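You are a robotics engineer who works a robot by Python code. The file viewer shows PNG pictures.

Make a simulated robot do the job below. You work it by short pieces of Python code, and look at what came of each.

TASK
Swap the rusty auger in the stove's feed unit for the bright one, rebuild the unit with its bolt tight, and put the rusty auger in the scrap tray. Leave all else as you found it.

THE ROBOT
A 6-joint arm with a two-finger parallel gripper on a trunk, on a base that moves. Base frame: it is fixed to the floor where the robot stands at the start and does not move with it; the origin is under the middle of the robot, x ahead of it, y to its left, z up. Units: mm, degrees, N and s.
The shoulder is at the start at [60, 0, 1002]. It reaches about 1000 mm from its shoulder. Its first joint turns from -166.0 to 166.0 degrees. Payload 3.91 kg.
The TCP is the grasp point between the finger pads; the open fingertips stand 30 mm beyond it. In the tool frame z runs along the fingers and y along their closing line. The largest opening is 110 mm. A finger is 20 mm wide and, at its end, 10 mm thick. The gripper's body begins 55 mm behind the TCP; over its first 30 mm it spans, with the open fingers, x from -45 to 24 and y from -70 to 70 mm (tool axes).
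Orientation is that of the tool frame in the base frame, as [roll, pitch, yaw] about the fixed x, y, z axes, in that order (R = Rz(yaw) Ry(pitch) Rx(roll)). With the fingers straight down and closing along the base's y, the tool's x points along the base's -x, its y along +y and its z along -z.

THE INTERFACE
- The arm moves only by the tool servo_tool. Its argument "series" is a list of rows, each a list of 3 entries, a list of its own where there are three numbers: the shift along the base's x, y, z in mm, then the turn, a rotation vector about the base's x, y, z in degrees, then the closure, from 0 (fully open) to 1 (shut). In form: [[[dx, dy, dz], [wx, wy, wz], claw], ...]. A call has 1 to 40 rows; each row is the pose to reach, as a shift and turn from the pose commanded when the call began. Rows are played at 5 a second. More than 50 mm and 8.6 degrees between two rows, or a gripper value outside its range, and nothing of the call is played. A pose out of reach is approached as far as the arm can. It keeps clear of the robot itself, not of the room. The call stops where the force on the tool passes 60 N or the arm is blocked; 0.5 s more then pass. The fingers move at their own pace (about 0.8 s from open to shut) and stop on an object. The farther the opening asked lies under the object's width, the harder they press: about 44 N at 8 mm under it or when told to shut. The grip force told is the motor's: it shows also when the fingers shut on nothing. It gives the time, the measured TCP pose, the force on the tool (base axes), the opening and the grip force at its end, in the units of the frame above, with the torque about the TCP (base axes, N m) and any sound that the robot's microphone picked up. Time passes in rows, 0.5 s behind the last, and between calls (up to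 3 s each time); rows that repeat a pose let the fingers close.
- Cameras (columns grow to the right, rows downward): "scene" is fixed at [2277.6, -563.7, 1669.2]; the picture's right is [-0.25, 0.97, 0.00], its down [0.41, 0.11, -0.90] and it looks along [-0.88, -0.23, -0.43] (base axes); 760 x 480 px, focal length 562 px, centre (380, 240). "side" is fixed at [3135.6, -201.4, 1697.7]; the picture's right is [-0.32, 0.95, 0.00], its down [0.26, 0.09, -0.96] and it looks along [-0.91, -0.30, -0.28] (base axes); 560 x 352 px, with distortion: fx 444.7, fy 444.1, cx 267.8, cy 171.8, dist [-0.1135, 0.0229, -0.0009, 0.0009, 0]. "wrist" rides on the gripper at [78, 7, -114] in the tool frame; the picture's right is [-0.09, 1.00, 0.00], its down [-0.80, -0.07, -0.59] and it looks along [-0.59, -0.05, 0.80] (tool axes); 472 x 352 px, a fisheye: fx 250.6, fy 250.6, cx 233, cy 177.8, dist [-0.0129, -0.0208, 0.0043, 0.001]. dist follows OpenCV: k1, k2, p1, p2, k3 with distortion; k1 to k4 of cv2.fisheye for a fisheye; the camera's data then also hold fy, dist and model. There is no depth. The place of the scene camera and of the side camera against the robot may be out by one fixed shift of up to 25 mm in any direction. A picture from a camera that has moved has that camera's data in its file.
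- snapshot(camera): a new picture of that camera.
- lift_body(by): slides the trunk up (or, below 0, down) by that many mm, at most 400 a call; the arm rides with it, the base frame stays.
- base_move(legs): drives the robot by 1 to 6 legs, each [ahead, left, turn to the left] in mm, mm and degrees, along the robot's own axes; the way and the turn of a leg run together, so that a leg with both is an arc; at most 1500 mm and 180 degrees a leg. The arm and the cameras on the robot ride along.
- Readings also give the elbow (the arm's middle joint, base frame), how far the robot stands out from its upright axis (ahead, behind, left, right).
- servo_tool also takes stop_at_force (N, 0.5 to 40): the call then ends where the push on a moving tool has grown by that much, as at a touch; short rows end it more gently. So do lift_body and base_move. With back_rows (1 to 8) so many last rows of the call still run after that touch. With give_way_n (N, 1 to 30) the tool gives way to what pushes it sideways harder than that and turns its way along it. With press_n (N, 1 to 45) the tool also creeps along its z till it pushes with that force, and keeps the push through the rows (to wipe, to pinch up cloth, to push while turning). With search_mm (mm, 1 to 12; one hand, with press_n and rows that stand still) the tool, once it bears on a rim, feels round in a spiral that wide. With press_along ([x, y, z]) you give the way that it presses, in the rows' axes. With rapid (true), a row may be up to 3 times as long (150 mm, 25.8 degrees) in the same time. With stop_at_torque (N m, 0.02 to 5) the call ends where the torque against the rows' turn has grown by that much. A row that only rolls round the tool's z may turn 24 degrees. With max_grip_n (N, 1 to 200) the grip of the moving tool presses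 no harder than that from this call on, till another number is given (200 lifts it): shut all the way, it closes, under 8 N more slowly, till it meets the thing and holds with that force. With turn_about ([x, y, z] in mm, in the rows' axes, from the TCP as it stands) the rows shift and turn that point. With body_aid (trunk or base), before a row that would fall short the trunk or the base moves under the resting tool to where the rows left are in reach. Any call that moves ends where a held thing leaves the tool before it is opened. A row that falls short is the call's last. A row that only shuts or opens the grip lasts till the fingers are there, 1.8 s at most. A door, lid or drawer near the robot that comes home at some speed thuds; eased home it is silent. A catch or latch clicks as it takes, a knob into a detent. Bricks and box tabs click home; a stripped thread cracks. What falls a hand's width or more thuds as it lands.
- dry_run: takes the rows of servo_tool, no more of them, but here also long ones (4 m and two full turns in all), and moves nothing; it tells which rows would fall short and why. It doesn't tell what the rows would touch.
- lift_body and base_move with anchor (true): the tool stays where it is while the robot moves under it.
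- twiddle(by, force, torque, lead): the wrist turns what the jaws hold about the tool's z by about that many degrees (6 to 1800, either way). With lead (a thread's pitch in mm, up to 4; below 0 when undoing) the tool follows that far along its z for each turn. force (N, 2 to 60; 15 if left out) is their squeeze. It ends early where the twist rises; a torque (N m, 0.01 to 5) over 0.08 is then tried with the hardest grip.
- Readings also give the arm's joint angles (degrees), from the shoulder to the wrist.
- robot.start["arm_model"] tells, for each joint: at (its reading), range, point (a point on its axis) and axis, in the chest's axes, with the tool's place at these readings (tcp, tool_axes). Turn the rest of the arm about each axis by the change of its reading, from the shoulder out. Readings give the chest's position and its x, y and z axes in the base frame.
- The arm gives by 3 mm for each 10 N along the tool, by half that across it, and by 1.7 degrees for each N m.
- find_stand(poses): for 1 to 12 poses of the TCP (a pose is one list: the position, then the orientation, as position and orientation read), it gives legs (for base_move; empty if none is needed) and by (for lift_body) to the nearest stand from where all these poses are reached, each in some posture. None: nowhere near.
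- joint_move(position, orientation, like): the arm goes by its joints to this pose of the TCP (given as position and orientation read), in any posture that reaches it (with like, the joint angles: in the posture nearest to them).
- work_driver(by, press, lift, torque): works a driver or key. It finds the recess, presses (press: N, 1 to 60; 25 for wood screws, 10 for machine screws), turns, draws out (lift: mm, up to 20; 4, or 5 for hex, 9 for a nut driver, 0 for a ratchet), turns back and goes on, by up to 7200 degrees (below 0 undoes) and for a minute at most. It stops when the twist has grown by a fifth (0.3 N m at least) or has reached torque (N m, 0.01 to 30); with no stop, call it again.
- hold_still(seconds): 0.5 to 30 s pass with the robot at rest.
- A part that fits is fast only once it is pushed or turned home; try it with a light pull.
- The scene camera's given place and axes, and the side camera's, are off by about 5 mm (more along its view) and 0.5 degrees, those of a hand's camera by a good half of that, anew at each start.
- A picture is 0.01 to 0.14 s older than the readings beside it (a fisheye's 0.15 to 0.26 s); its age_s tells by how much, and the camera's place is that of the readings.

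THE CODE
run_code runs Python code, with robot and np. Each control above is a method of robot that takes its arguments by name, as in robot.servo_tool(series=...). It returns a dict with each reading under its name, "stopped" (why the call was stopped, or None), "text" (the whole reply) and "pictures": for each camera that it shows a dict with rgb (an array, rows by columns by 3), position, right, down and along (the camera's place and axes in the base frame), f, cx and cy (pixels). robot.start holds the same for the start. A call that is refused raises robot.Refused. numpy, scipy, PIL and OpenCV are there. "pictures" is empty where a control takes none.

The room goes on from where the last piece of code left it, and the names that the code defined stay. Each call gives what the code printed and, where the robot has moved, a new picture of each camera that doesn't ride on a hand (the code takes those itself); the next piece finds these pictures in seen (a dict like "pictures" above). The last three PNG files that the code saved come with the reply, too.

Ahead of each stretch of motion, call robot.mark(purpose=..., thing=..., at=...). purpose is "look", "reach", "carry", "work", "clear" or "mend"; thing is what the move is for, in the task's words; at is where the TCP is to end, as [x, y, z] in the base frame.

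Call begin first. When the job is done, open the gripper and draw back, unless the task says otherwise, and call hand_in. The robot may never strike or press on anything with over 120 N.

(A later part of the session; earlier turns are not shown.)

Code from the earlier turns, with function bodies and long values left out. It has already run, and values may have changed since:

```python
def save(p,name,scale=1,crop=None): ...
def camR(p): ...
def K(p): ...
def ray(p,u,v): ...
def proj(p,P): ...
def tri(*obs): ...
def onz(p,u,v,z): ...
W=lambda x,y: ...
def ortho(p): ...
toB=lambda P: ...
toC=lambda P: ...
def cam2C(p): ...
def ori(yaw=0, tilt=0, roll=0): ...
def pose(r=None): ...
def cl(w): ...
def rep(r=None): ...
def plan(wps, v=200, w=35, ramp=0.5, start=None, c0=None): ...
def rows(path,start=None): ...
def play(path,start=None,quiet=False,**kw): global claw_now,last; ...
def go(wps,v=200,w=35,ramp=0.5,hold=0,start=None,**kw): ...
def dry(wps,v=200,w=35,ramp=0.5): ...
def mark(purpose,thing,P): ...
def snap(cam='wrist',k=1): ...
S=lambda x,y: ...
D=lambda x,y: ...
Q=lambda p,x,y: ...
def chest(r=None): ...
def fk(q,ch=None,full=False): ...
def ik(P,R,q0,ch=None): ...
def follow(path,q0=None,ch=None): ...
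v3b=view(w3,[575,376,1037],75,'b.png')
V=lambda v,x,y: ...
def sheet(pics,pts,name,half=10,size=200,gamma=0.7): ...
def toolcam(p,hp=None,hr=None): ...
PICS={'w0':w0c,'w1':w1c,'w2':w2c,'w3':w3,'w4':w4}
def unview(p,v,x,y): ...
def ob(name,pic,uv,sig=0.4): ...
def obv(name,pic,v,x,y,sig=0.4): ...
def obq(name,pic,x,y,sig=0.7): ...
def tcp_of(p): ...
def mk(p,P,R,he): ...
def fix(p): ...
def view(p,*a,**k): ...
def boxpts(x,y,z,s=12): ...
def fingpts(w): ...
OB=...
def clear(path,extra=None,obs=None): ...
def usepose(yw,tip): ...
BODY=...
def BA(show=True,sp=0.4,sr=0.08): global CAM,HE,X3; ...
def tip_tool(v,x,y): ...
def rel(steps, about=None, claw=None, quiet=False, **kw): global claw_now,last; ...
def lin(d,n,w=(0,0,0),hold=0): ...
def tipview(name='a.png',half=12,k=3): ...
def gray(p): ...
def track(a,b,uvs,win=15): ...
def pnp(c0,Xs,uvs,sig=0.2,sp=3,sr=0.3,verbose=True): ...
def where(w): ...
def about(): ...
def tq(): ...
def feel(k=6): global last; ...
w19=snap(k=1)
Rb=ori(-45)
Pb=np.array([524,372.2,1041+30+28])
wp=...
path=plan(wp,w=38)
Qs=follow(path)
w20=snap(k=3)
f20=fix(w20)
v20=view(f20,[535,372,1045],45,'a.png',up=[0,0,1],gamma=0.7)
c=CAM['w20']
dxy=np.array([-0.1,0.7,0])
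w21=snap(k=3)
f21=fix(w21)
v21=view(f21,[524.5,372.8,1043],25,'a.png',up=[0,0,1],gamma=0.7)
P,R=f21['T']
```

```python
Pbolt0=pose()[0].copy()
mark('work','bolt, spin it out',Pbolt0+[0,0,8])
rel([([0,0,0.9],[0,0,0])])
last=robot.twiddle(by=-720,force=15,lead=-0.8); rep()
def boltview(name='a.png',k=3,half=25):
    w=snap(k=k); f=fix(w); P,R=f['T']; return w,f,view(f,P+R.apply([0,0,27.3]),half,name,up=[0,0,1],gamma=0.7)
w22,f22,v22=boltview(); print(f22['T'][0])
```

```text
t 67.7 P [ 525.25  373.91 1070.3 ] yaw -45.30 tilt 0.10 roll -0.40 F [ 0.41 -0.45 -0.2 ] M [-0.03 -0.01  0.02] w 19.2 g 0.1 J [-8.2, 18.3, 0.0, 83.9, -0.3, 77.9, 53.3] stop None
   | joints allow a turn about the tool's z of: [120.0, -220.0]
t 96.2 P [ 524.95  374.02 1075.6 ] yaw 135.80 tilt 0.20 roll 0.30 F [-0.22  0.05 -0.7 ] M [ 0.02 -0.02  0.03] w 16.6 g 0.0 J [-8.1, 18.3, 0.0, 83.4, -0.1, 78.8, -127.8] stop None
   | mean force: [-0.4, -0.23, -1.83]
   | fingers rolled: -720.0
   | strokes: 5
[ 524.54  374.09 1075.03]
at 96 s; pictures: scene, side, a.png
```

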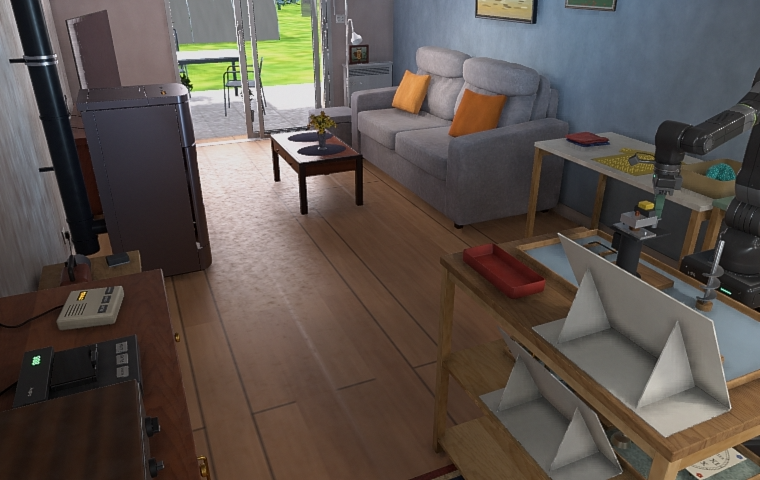

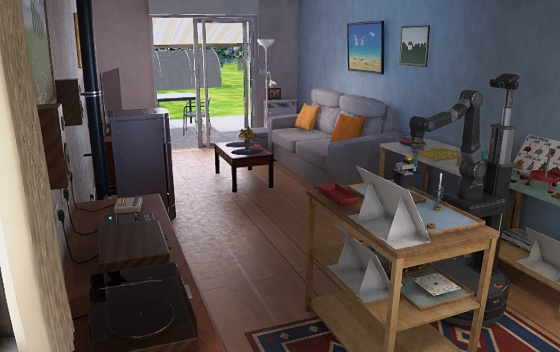

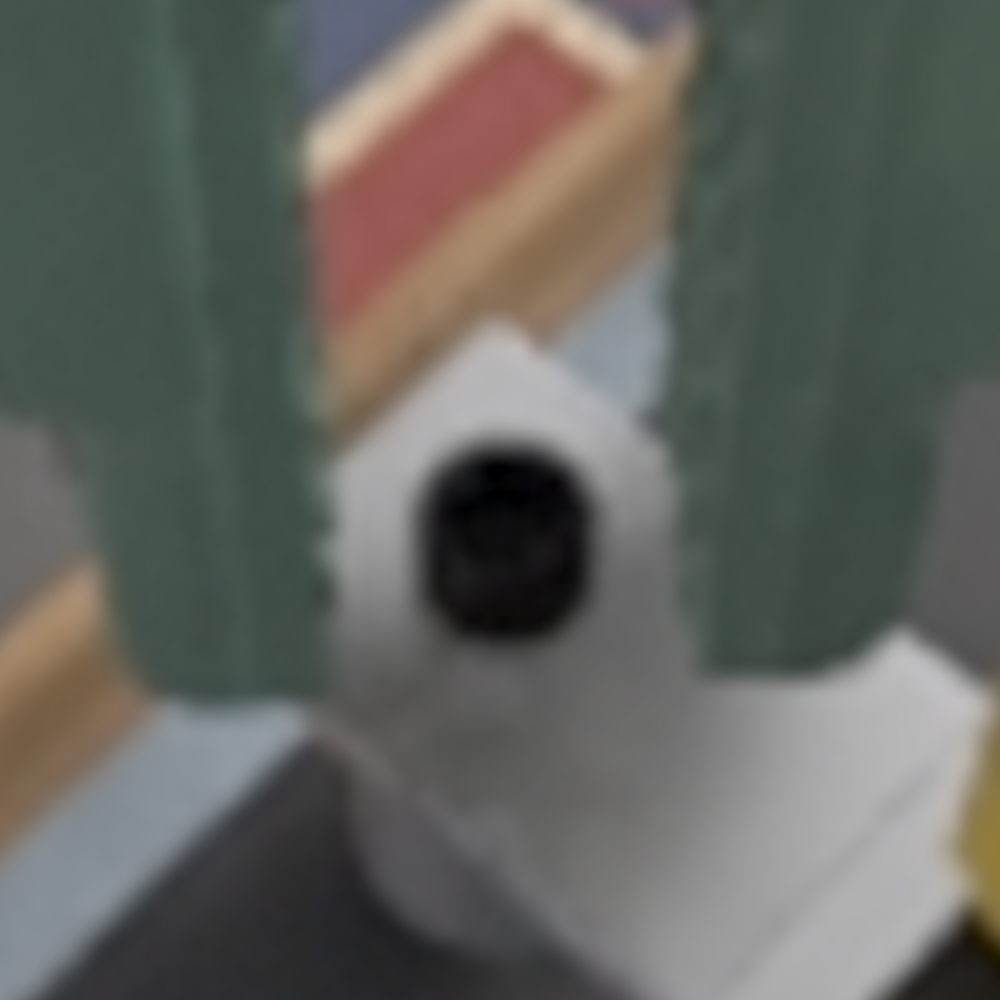

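```python
def height_at(v,x,y,XY):
    o,d=ray(v,x,y); t=((np.array(XY)-o[:2])@d[:2])/(d[:2]@d[:2]); return o+t*d
e=onz(v22,497,313,1040)-X3['tabL']; print(e, height_at(v22,506,543,X3['boltmid'][:2]+e[:2]))
save(w22,'w22.png',2.5)
v=view(f22,[590,372,1060],70,'a.png',gamma=0.7); v22m=v
```

```text
[ 0.21  1.2  -0.04] [ 524.77  374.02 1043.79]
at 96 s; pictures: w22.png, a.png
```

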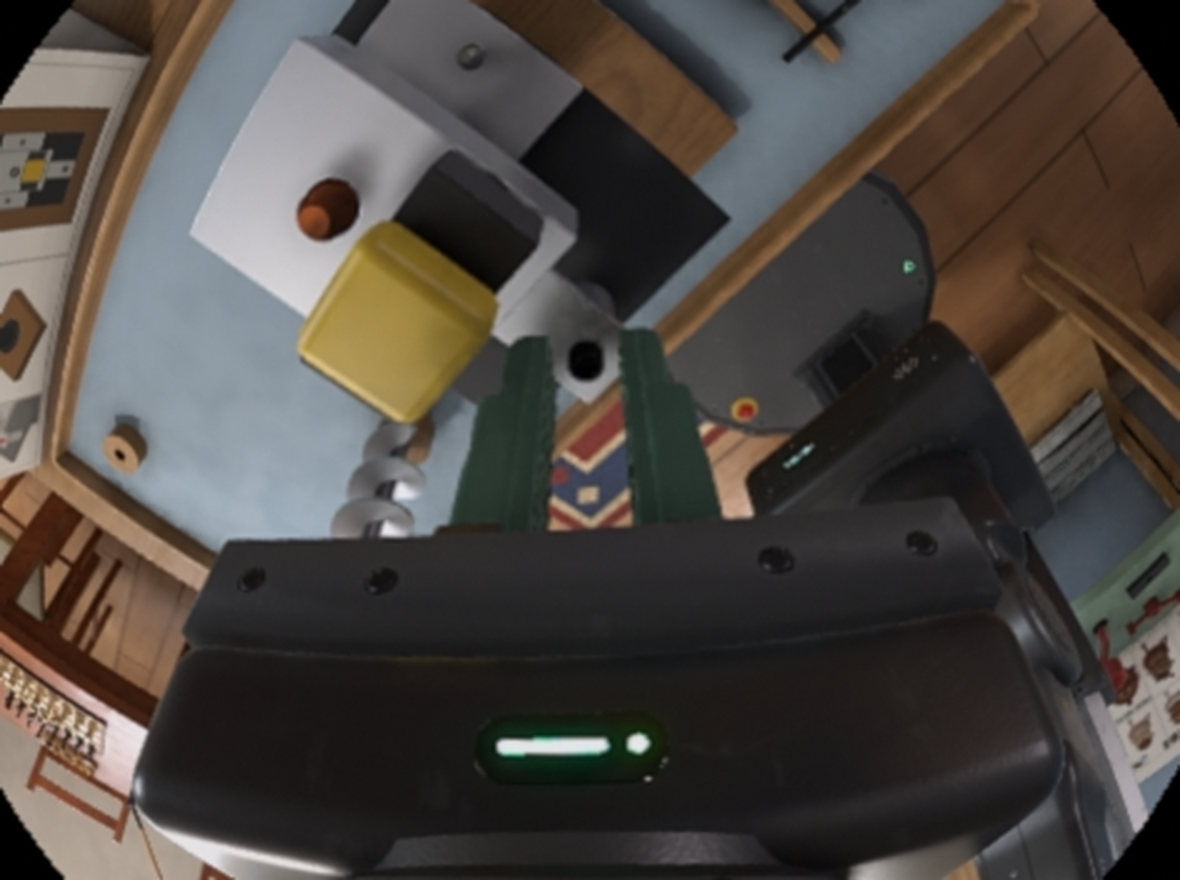

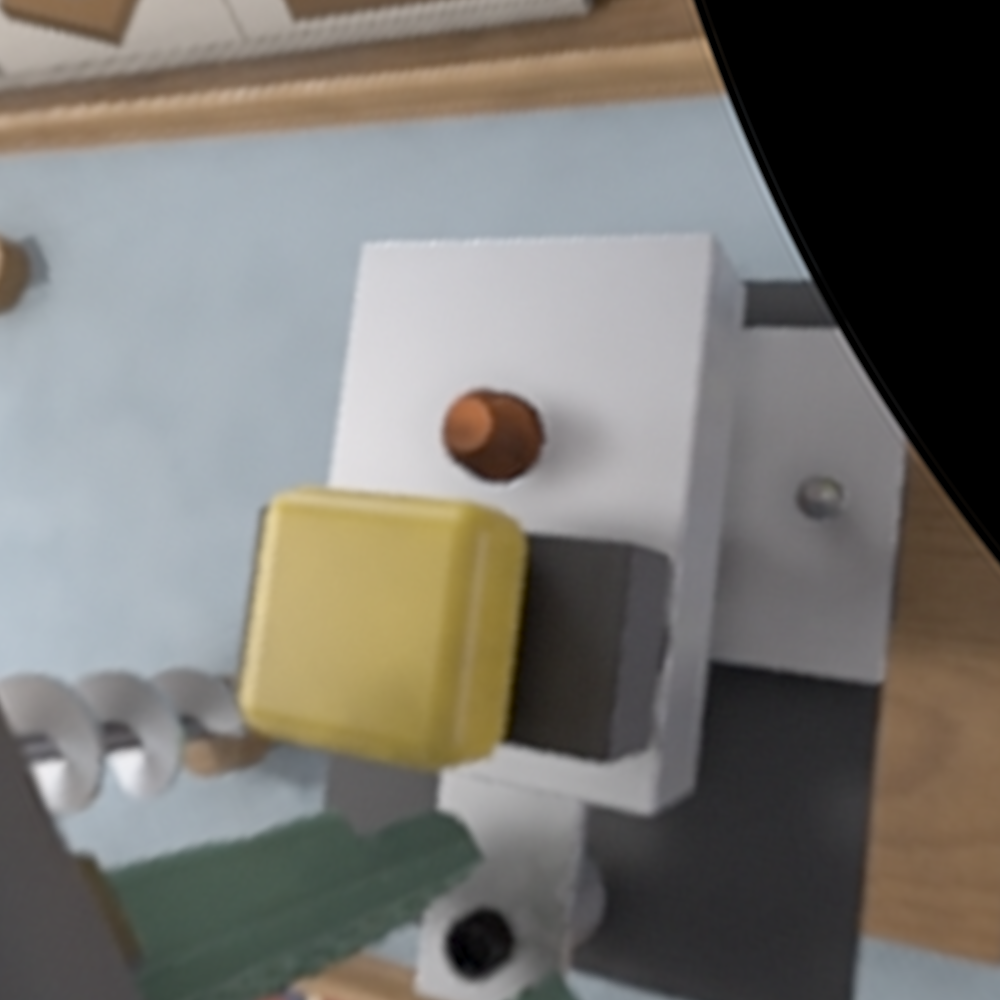

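```python
rel(lin([0,0,-4.0],2))
last=robot.twiddle(by=-1080,force=15,lead=-0.8); rep()
w23,f23,v23=boltview(); print(f23['T'][0])
view(f22,[600,372,1066],15,'b.png',gamma=0.7,size=700)
```

```text
t 97.0 P [ 524.67  372.71 1070.  ] yaw 135.80 tilt 0.30 roll 0.40 F [ 0.56 -0.58 -0.2 ] M [-0.   -0.04 -0.01] w 19.8 g 0.1 J [-8.1, 18.5, 0.0, 83.8, -0.1, 78.2, -127.9] stop None
   | joints allow a turn about the tool's z of: [300.0, -40.0]
t 140.4 P [ 525.14  372.97 1078.3 ] yaw 137.41 tilt 0.40 roll 0.90 F [-0.37 -0.47 -0.2 ] M [-0.01 -0.04  0.  ] w 8.9 g 14.4 J [-8.1, 18.4, 0.0, 82.8, -0.2, 79.7, -129.4] stop it has come off its thread and is still held
   | fingers rolled: -1080.0
   | strokes: 7
   | stopped: it has come off its thread and is still held
[ 524.74  372.66 1077.32]
at 140 s; pictures: scene, side, a.png, b.png
```

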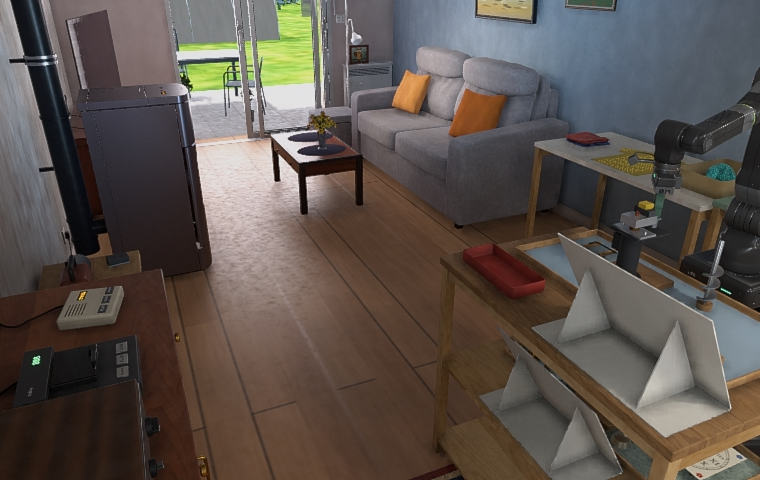

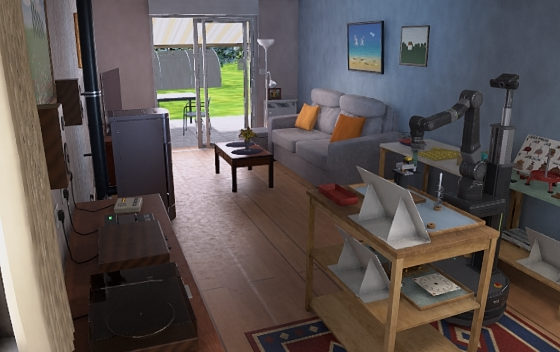

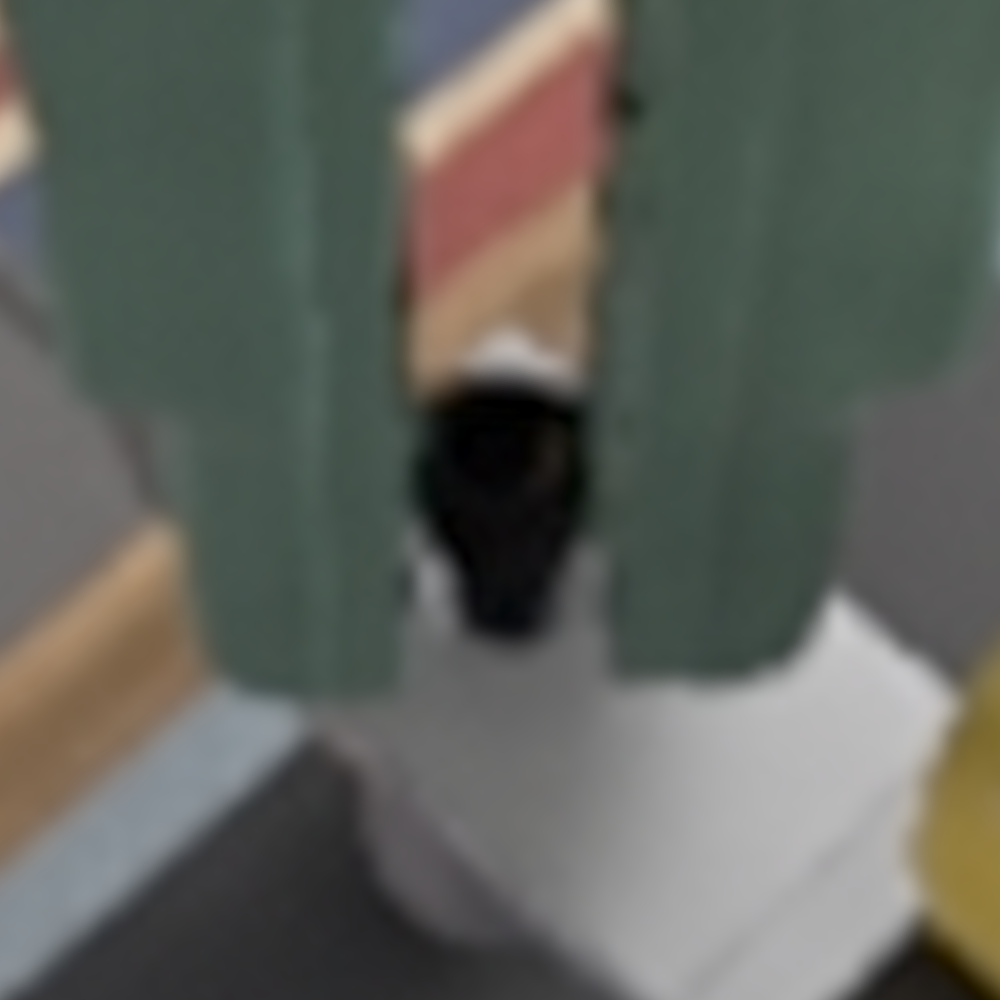

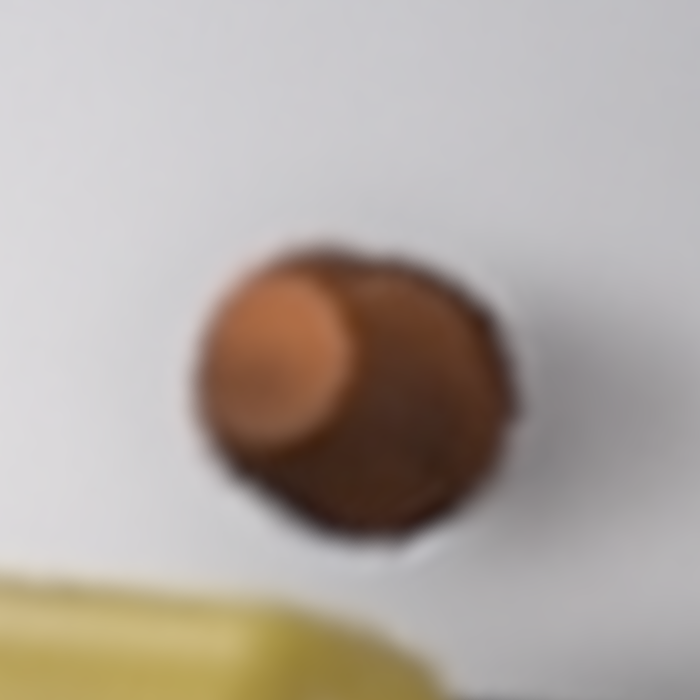

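```python
PICS['w22']=w22
obv('tabL','w22',v22,497,313); obq('f2','w22',732,218); obv('gR','w22',v22m,653,815)
obv('gFL','w22',v22m,362,243); obv('gFR','w22',v22m,711,233); obq('gFL','w20',873,473); obv('gFR','w3',v3b,682,88)
obq('ring','w22',120,455,0.4); obq('ring','w2',1031,302,0.4); obq('ring','w3',1098,361,0.4)
obv('plR','w22',v22m,882,684); obv('plR','w3',v3b,895,570)
obv('pinR','w22',v22m,821,497); obv('pinR','w3',v3b,815,391)
obq('b2','w22',737,128)
BA(sp=0.8,sr=0.2)
c=CAM['w22']; vm=dict(v22m)
def oz(pic,v,x,y,z): return onz(CAM[pic],*unview(v.get('src',PICS[pic]),v,x,y),z)
print('hole',oz('w22',v22m,501,436,1059.5))
```

```text
he [ 0.57 -1.01  0.    0.07  0.05 -0.18 -0.09 -0.48] base [-0.2   0.23  0.36  0.01 -0.05 -0.09] cost 39.2
  w0 [ 0.18  0.05  0.19 -0.02 -0.11  0.02]
  w1 [-0.19 -0.04 -0.13  0.03  0.09 -0.06]
  w2 [-0.51 -0.   -0.03  0.1   0.03  0.  ]
  w3 [-0.29  0.99  0.45 -0.18 -0.08  0.03]
  w4 [ 0.07  0.15 -0.92 -0.03  0.14  0.1 ]
  w5 [-0.41  0.4   0.48  0.07 -0.07 -0.07]
  w7 [ 2.61 -0.46 -1.07 -0.02 -0.03  0.  ]
  w20 [ 0.08 -0.48  0.94  0.05  0.15  0.14]
  w22 [-0.35 -0.5  -0.05 -0.04  0.02  0.04]
b1 [492.05 456.3  858.65] sd [1.13 1.46 4.16] [0.1, 0.3, 0.3]
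b2 [491.19 290.51 863.21] sd [0.82 0.89 2.86] [0.9, 0.3, 1.3, 0.2]
b3 [675.28 289.73 863.47] sd [1.57 1.1  1.97] [0.3, 0.3, 0.1, 0.2, 0.7]
boltmid [ 524.69  373.14 1042.98] sd [0.47 0.48 0.91] [0.2, 0.1, 0.2, 0.3, 0.2, 0.2]
f1 [ 512.64  424.15 1009.59] sd [0.62 0.61 1.17] [0.7, 0.1, 0.1, 0.7, 0.4, 0.2]
f2 [ 512.18  321.6  1010.37] sd [0.48 0.53 1.09] [0.3, 0.1, 0.6, 0.1, 0.4]
gFL [ 627.8  400.1 1059.7] sd [0.87 0.81 1.19] [0.1, 0.3]
gFR [ 627.28  345.56 1060.41] sd [1.32 0.82 2.19] [0.1, 0.2]
gL [ 551.55  400.27 1059.88] sd [0.54 0.56 0.92] [0.2, 0.2, 0.2]
gR [ 550.8   345.94 1057.65] sd [0.53 0.51 0.98] [1.5, 0.9, 0.3]
kbend [500.17 150.3  860.25] sd [1.09 0.62 1.75] [0.1, 0.0]
kend [499.25 241.52 861.32] sd [0.7  0.73 1.2 ] [0.2, 0.2, 0.1, 0.4, 0.2, 0.3]
kshort [532.57 149.75 861.26] sd [1.22 0.6  1.56] [0.3, 0.1, 0.1]
pinL [ 598.51  412.32 1019.12] sd [0.94 0.9  1.8 ] [0.3, 0.2]
pinR [ 598.07  333.16 1019.97] sd [0.79 0.61 1.91] [0.1, 0.3]
plL [ 570.08  423.42 1016.56] sd [0.74 0.77 1.64] [0.0, 0.0]
plR [ 569.56  321.65 1014.65] sd [0.6  0.56 1.65] [0.1, 0.2]
r1f [549.35 150.77 856.3 ] sd [1.29 0.62 1.56] [0.3, 0.1, 0.1]
r1n [481.2  151.3  855.22] sd [0.99 0.62 1.91] [0.4, 0.3, 0.4]
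r2f [549.94 219.4  856.36] sd [1.01 0.78 1.34] [0.0, 0.3, 0.3]
ring [700.39 753.89 859.79] sd [3.19 7.02 6.26] [0.1, 0.3, 0.1]
tabL [ 513.33  385.04 1040.41] sd [0.5  0.5  0.92] [0.0, 0.5, 0.4, 0.2]
tabR [ 512.64  361.36 1039.88] sd [0.49 0.52 0.97] [0.1, 0.1, 0.0]
trayin [763.48  88.1  843.21] sd [2.62 1.39 2.51] [1.1, 0.4, 0.7, 0.5, 0.7]
hole [ 598.77  372.76 1059.5 ]
at 140 s; pictures: none, as the robot has not moved
```

```python
ring=np.array([700.4,754,860.])
mark('carry','bolt to its holder',ring+[0,0,32])
OB['motor']=((556,595),(343,404),(1060,1096)); OB['gear']=((550,629),(345,401),(1020,1061)); OB['flange']=((511,637),(320,425),(1000,1022))
rel([([0,0,z],[0,0,0]) for z in (1.5,4,8,13)],claw=1.0,max_grip_n=25,stop_at_force=6)
assert not last['stopped']
w24,f24,v24=boltview('b.png')
P,R=pose(); Rr=ori(45)
wp=[(P+[0,20,55],ori(125),1),([680,700,1040],ori(55),1),(ring+[0,0,62],Rr,1)]
path=plan(wp); clear(path); Qs=follow(path); print(Qs.round(0)[::4]); print(fk(Qs[-1,:7],full=True)[2])
t=robot.dry_run(series=rows(path))['text']; print(t); assert 'every row' in t
play(path)
w25,f25,v25=boltview(half=40); save(w25,'w25.png',2.5)
```

```text
t 141.7 P [ 525.27  373.77 1091.7 ] yaw 137.41 tilt 0.40 roll 0.90 F [-0.59 -1.06  0.1 ] M [-0.01 -0.02 -0.04] w 8.6 g 31.0 J [-8.2, 17.9, 0.0, 81.2, -0.2, 81.8, -129.4] stop None
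   | joints allow a turn about the tool's z of: [300.0, -40.0]
18 rows; clearance (body,fingers,held): {'flange': [(130, 0), (45, 0)], 'gear': [(91, 0), (12, 0)], 'motor': [(56, 0), (11, 0)], 'bolt': [(109, 0), (24, 0)], 'auger': [(76, 9), (48, 6)], 'table': [(132, 17), (47, 17)], 'card': [(40, 17), (80, 17)]}
[[  -8.   17.    0.   80.    0.   83. -128.    0.]
 [ -17.   21.    0.   72.    0.   87.  -96.    0.]
 [ -27.   33.    0.   60.    0.   86.  -58.    0.]
 [ -34.   49.    0.   40.    0.   90.  -25.    0.]
 [ -37.   62.    0.   33.    0.   84.   -9.    0.]]
[[  87.74  376.68  799.79]
 [  89.24  378.29  979.79]
 [ 379.22  595.53 1216.77]
 [ 466.51  660.61 1154.23]
 [ 700.47  754.02 1127.05]
 [ 700.4   754.05 1057.03]]
every row is in reach
t 146.4 P [699.05 756.74 920.6 ] yaw 45.00 tilt -0.40 roll 0.10 F [-0.37 -0.47  0.1 ] M [ 0.02  0.02 -0.01] w 8.6 g 30.7 J [-37.1, 62.8, 0.0, 33.7, 0.0, 83.7, -8.0] stop None
   | joints allow a turn about the tool's z of: [180.0, -160.0]
at 146 s; pictures: scene, side, b.png, a.png, w25.png
```

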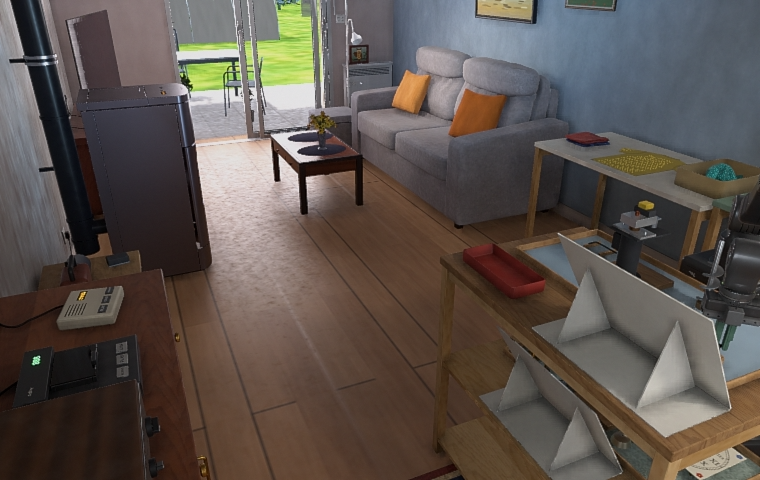

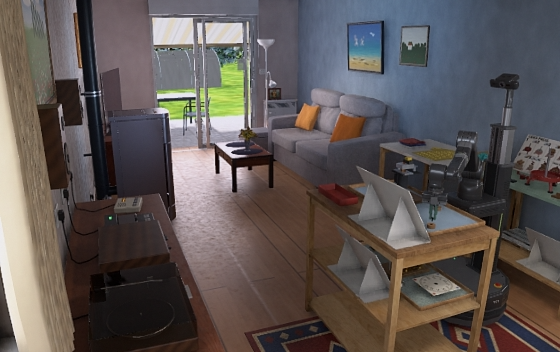

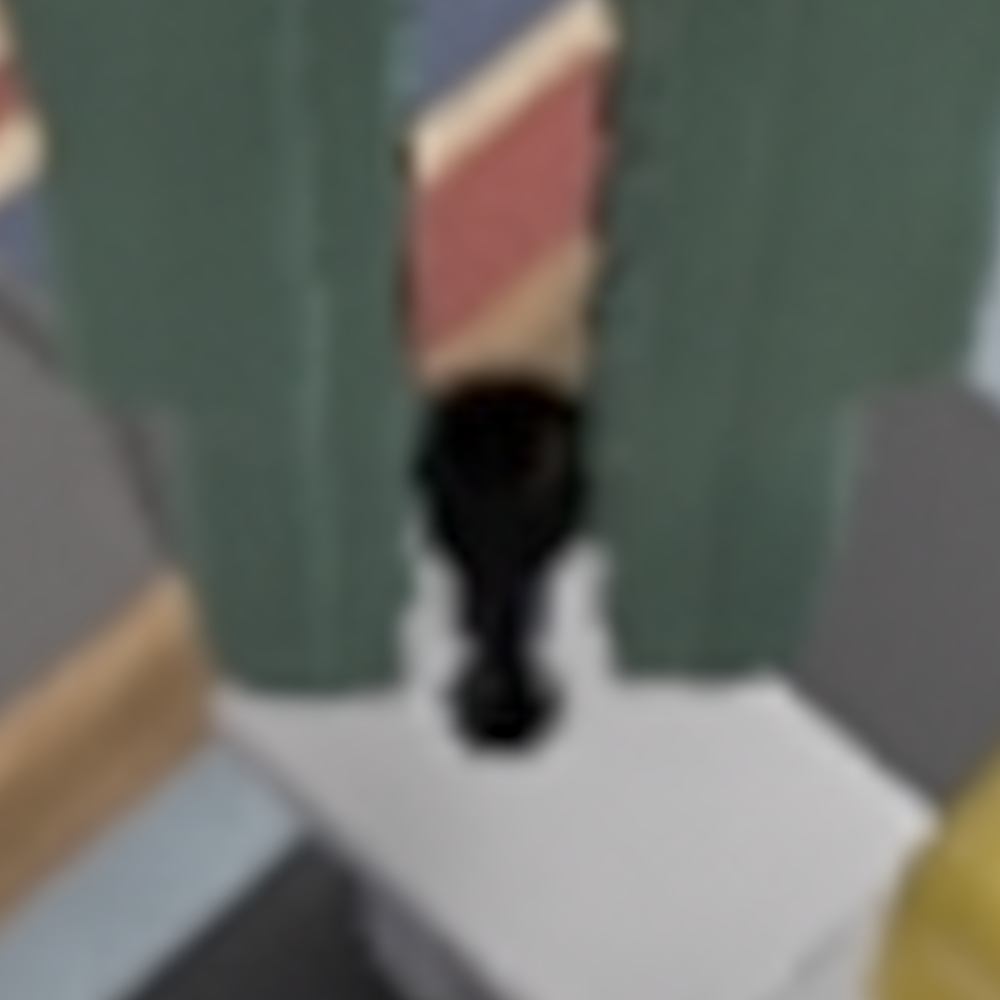

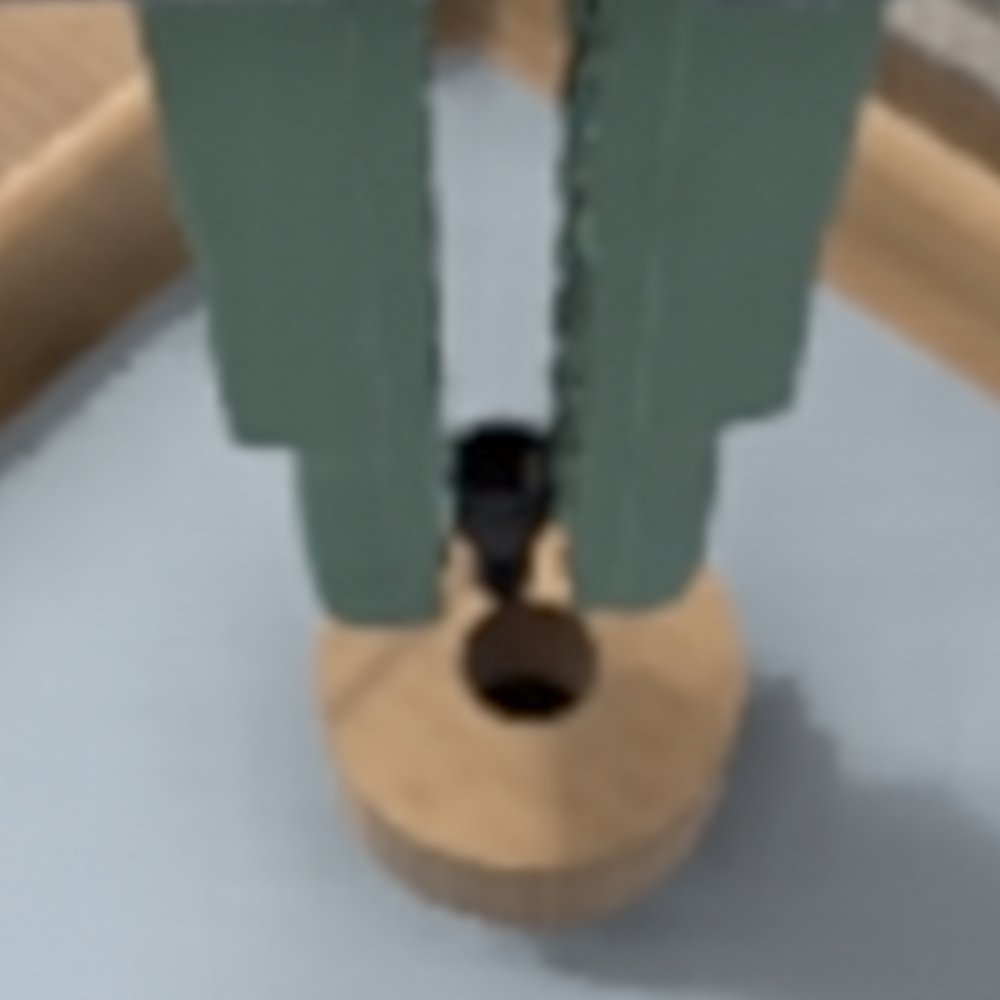

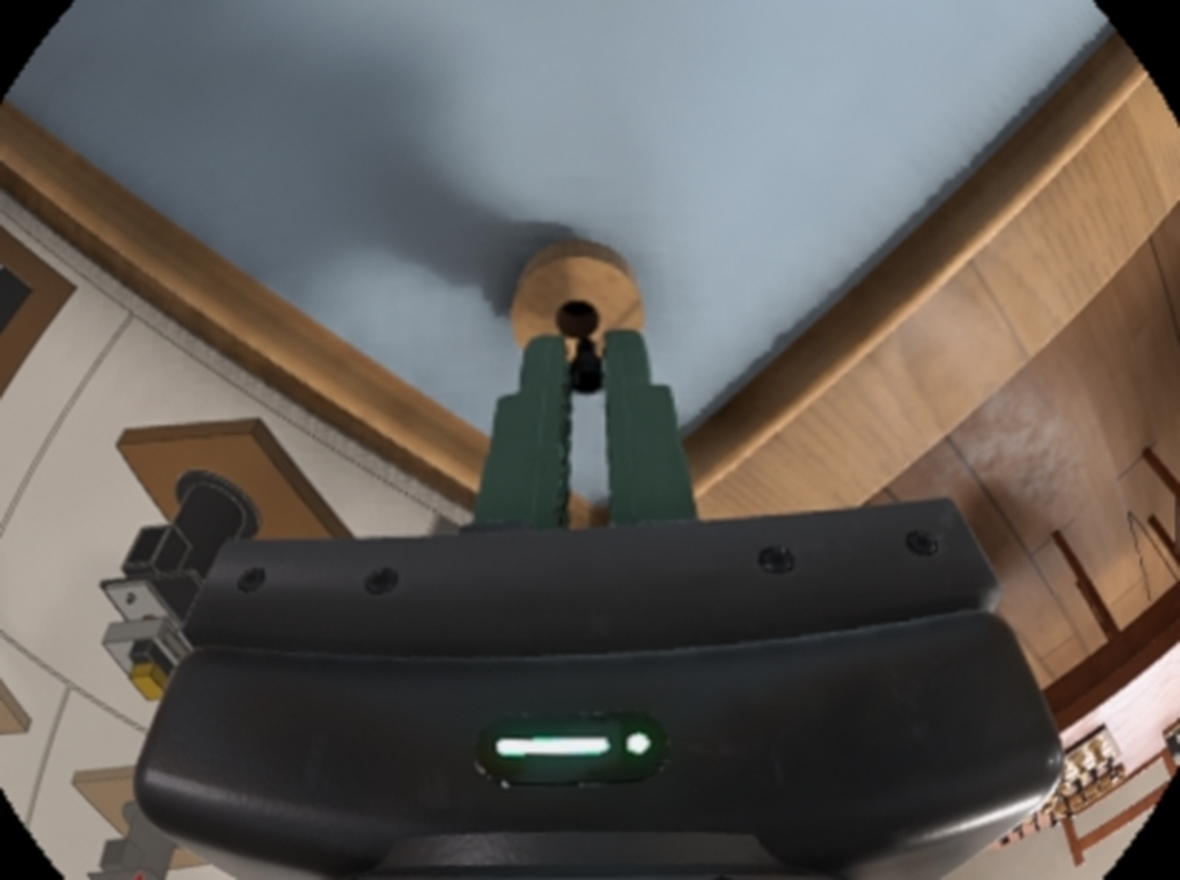

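```python
PICS['w25']=w25; obv('ring','w25',v25,531,661,0.3)
BA(show=False,sp=0.8,sr=0.2); print(X3['ring'])
OB['ring']=((678,722),(730,776),(840,862)); OB['rim']=((385,410),(60,830),(840,865))
BT=np.array([0,0,43.4]); Rl=ori(0,57); Pl=np.array([650,700,843+10])-Rl.apply(BT)
mark('carry','bolt onto the mat',Pl-[0,0,10])
wp=[(Pl+[0,0,22],ori(0,55),1),(Pl,Rl,1,60)]
path=plan(wp); clear(path,np.array([BT])); Qs=follow(path); print(Qs.round(0)[::3]); print(fk(Qs[-1,:7],full=True)[2])
t=robot.dry_run(series=rows(path))['text']; print(t); assert 'every row' in t
play(path)
rel([([0,0,-z],[0,0,0]) for z in (2,4,5.5,7,8,9,10,11,12,13,14,15)],stop_at_force=2)
w26,f26,v26=boltview(half=30)
```

```text
he [ 0.61 -0.91 -0.03  0.08  0.04 -0.12 -0.09 -0.49] base [-0.12  0.38  0.36  0.01 -0.06 -0.1 ] cost 39.5
[701.86 754.95 858.92]
15 rows; clearance (body,fingers,held): {'auger': [(45, 13), (92, 14), (155, 12)], 'table': [(2, 14), (6, 14), (8, 14)], 'card': [(44, 0), (83, 0), (102, 0)], 'ring': [(105, 4), (20, 4), (9, 5)], 'rim': [(28, 14), (154, 14), (239, 12)]}
[[ -37.   62.    0.   35.   -0.   82.   -7.    0.]
 [ -39.   53.    0.   57.   -6.   57.    7.    0.]
 [ -41.   46.    0.   79.  -29.   31.   41.    0.]
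 [ -39.   44.    0.   96.  -95.   24.  116.    0.]
 [ -39.   47.    0.  101. -118.   36.  147.    0.]]
[[  88.39  376.81  799.85]
 [  90.06  378.67  979.84]
 [ 318.79  561.36 1298.81]
 [ 329.19  569.29 1173.94]
 [ 441.65  700.12  988.36]
 [ 500.37  700.04  950.22]]
every row is in reach
t 149.6 P [613.83 697.64 878.3 ] yaw -0.15 tilt 57.00 roll -0.16 F [ 0.63 -1.14  0.  ] M [-0.    0.03  0.02] w 8.6 g 30.7 J [-38.5, 48.6, 0.0, 101.7, -119.8, 37.2, 149.1] stop None
   | joints allow a turn about the tool's z of: [20.0, -320.0]
t 151.2 P [615.32 698.38 871.2 ] yaw -0.15 tilt 57.00 roll -0.16 F [ 0.3  -0.75 -1.1 ] M [-0.01 -0.01 -0.02] w 8.6 g 30.3 J [-38.3, 49.3, 0.0, 101.7, -120.9, 37.4, 150.2] stop stopped in row 5: the force on the tool changed by as much as was asked; the commanded pose now lies on the row's line, as far along as the tool got
   | joints allow a turn about the tool's z of: [20.0, -320.0]
   | stopped in row 5: the force on the tool changed by as much as was asked; the commanded pose now lies on the row's line, as far along as the tool got
at 151 s; pictures: scene, side, a.png
```

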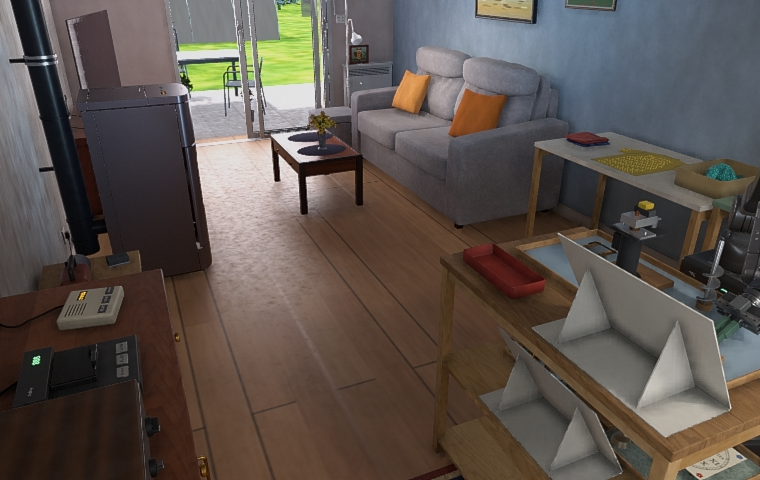

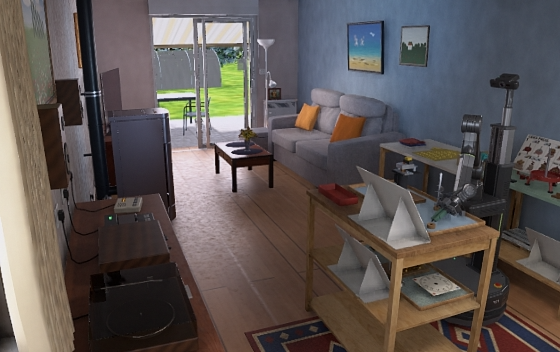

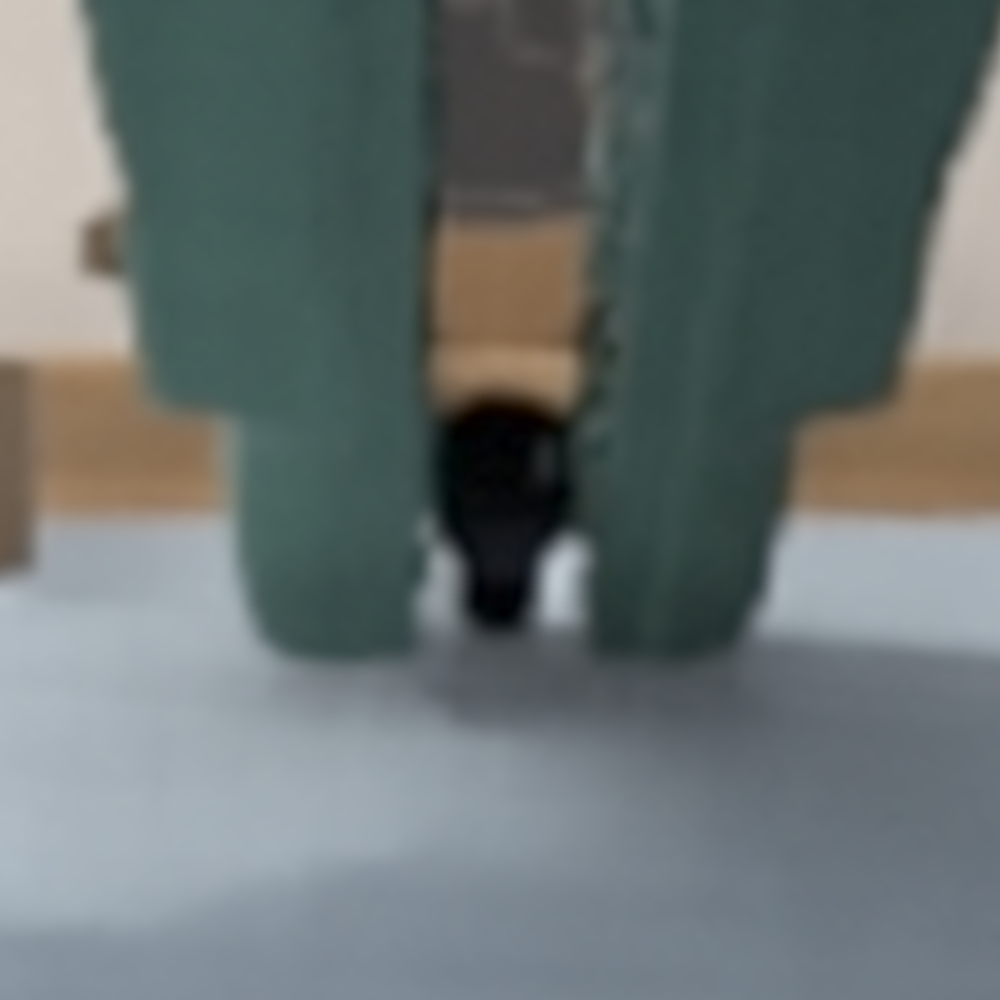

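```python
rel([([0,0,-0.8*i],[0,0,0]) for i in range(1,9)],stop_at_force=3.5)
w27,f27,v27=boltview(half=30); print(f27['T'][0])
```

```text
t 152.2 P [615.15 697.36 870.6 ] yaw -0.15 tilt 57.00 roll -0.16 F [ 0.5  -0.65 -0.2 ] M [-0.04  0.   -0.01] w 8.6 g 30.5 J [-38.3, 49.3, 0.0, 101.8, -121.0, 37.5, 150.3] stop stopped in row 3: the force on the tool changed by as much as was asked; the commanded pose now lies on the row's line, as far along as the tool got
   | joints allow a turn about the tool's z of: [20.0, -320.0]
   | stopped in row 3: the force on the tool changed by as much as was asked; the commanded pose now lies on the row's line, as far along as the tool got
[614.73 696.78 871.39]
at 152 s; pictures: scene, side, a.png
```

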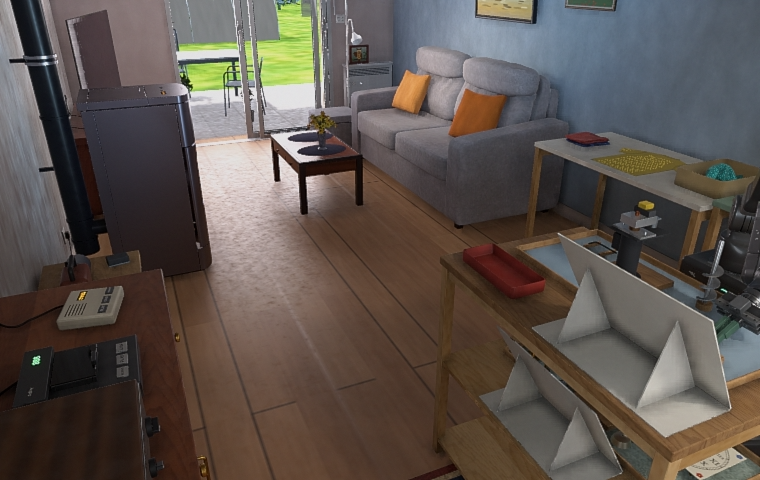

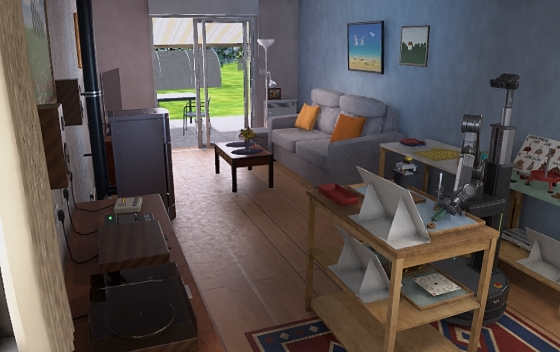

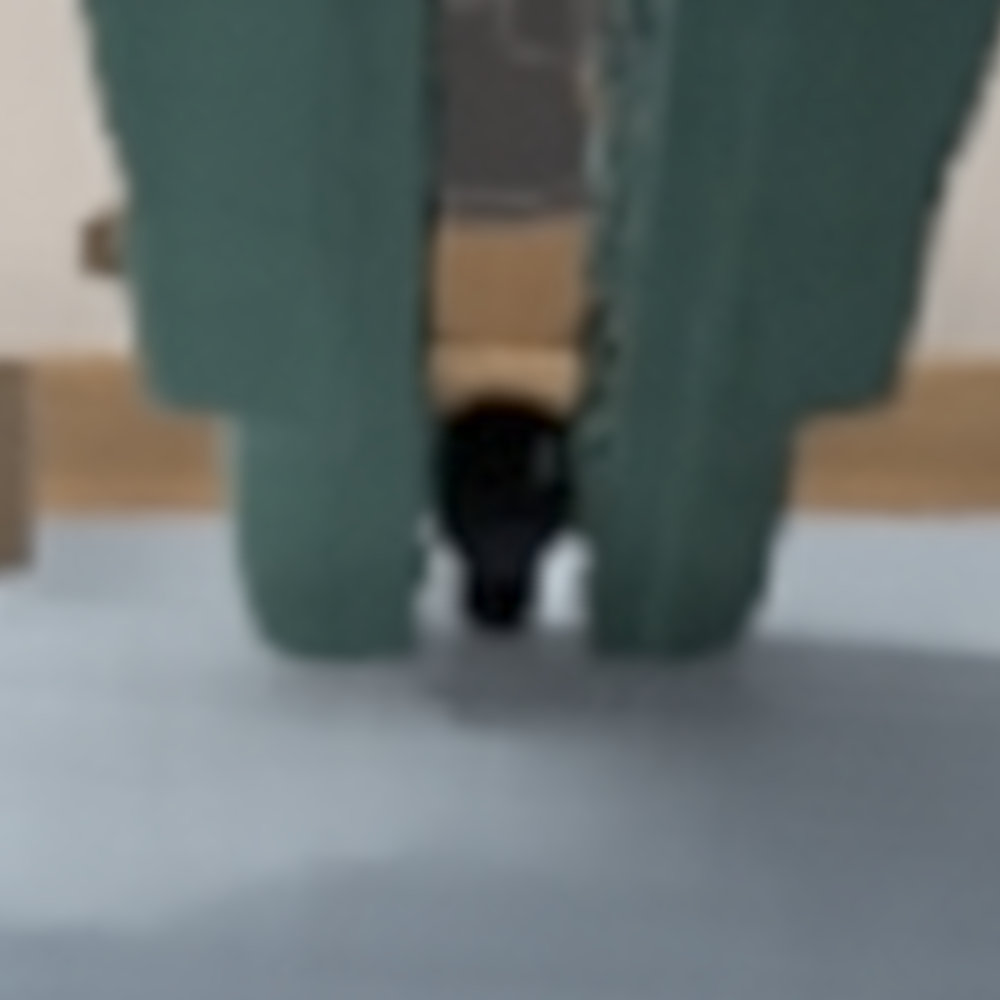

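```python
Pbl,Rbl=pose()
mark('clear','bolt',Pbl+[0,0,30])
rel([([0,0,0],[0,0,0])],claw=cl(13))
w28,f28,v28=boltview(half=30); print(f28['T'][0])
```

```text
t 152.8 P [615.71 697.43 870.9 ] yaw -0.22 tilt 57.00 roll -0.27 F [-0.3  -0.53  0.7 ] M [ 0.    0.   -0.01] w 13.7 g 0.1 J [-38.3, 49.3, 0.0, 101.7, -120.8, 37.4, 150.0] stop None
   | mean force: [-0.08, -0.08, -0.41]
   | joints allow a turn about the tool's z of: [20.0, -320.0]
[615.25 696.88 871.72]
at 153 s; pictures: scene, side, a.png
```

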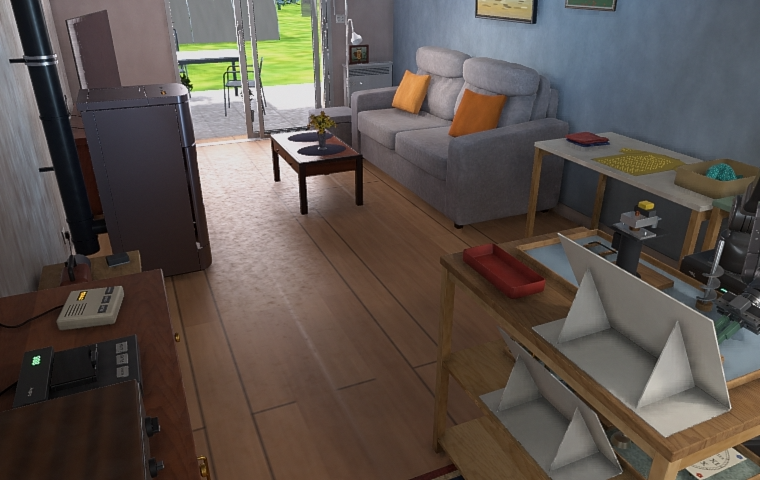

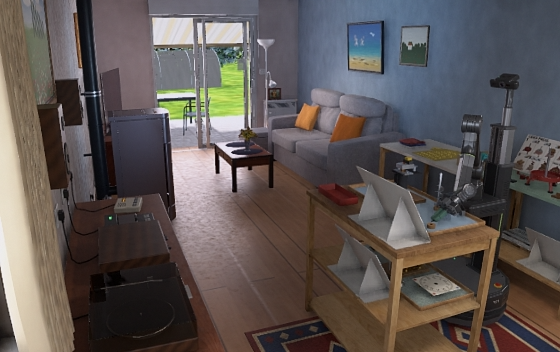

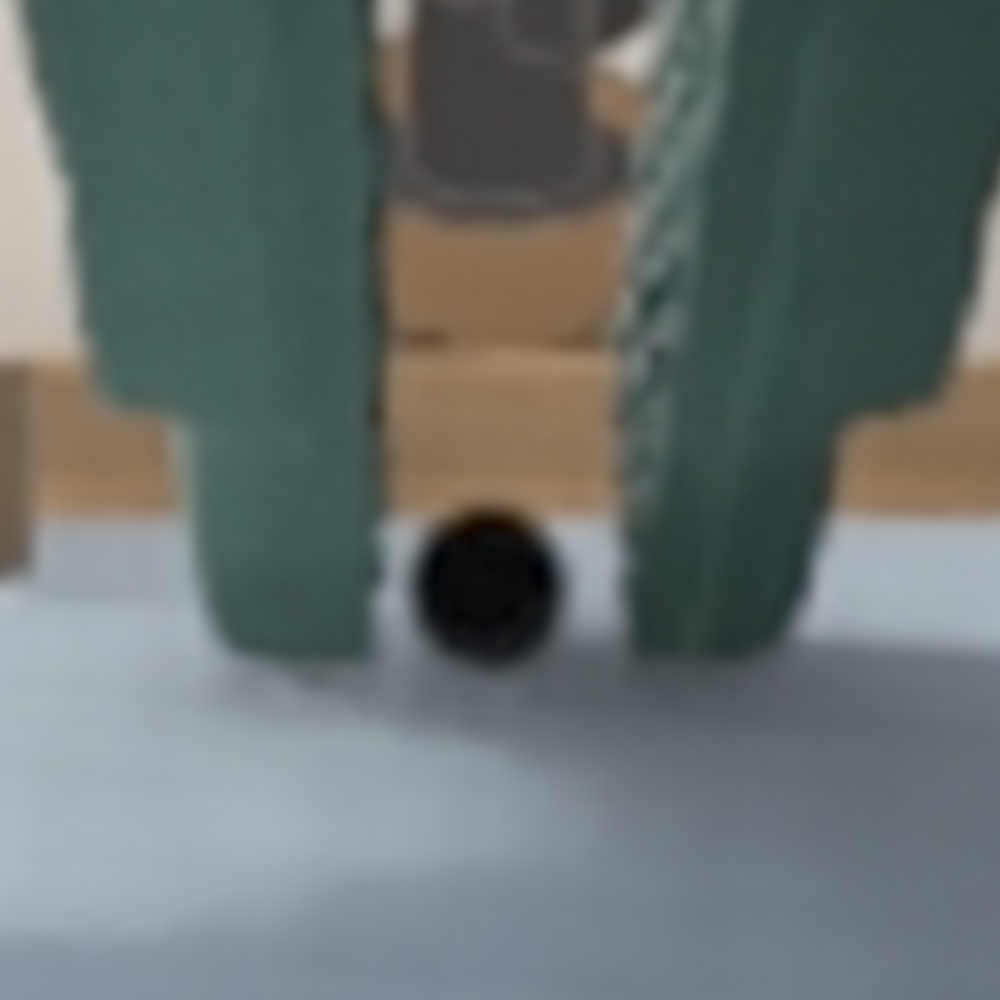

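```python
def clear(path,extra=None,obs=None,need=12):
    out={}
    for k,b in (obs or OB).items():
        lo=np.array([x[0] for x in b]); hi=np.array([x[1] for x in b]); best=[]
        for grp in range(2 if extra is None else 3):
            ds=[]
            for p,rr,c in path:
                X=p+rr.apply([BODY,fingpts(110*(1-c) if c<0.99 else last['grip_width']),extra][grp]); ds.append(np.linalg.norm(np.maximum(0,np.maximum(lo-X,X-hi)),axis=1).min())
            best.append((int(min(ds)),int(np.argmin(ds))))
        if min(b_[0] for b_ in best)<50: out[k]=best
    print(len(path),'rows; clearance (body,fingers,held):',out)
    assert all(v[0][0]>=need for v in out.values()),'body too near'
def run(wp,extra=None,v=200,w=35,ramp=0.5,do=True,**kw):
    path=plan(wp,v,w,ramp); clear(path,extra); Qs=follow(path); print('J min',Qs.min(0).round(0),'max',Qs.max(0).round(0))
    t=robot.dry_run(series=rows(path))['text']; assert 'every row' in t,t
    if do: play(path,**kw)
    return path
P,R=pose(); Pm=np.array([585,372.9,1069.])
mark('reach','gear motor',Pm)
path=run([(P+[0,0,40],R,cl(13),100),([625,600,1130],ori(0,12),cl(45)),([590,400,1160],ori(0),cl(74)),(Pm+[0,0,70],ori(0),cl(74),100)],max_grip_n=200) if False else None
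wp=[(P+[0,0,40],R,cl(13),100),([640,640,1120],ori(0,15),cl(45)),([590,400,1165],ori(0),cl(74)),(Pm+[0,0,70],ori(0),cl(74),100)]
path=plan(wp); clear(path,need=0); Qs=follow(path); print(Qs.round(0)[::2]); print(robot.dry_run(series=rows(path))['text'])
```

```text
19 rows; clearance (body,fingers,held): {'gear': [(133, 18), (48, 18)], 'motor': [(98, 18), (14, 18)], 'auger': [(21, 5), (68, 5)], 'table': [(0, 0), (5, 0)], 'ring': [(113, 0), (35, 0)], 'rim': [(30, 0), (156, 0)]}
[[ -38.   49.    0.  101. -120.   37.  149.    0.]
 [ -39.   45.    0.  101. -113.   34.  142.    0.]
 [ -41.   37.    0.   96.  -74.   29.  102.    0.]
 [ -40.   32.    0.   80.  -28.   45.   56.    0.]
 [ -35.   32.    0.   63.  -11.   69.   38.    0.]
 [ -29.   30.    0.   60.   -5.   80.   29.    0.]
 [ -22.   26.    0.   62.   -2.   85.   21.    0.]
 [ -13.   24.    0.   62.   -0.   91.   13.    0.]
 [  -8.   24.    0.   64.    0.   92.    8.    0.]
 [  -7.   24.    0.   66.    1.   90.    7.    0.]]
every row is in reach
at 153 s; pictures: scene, side
```

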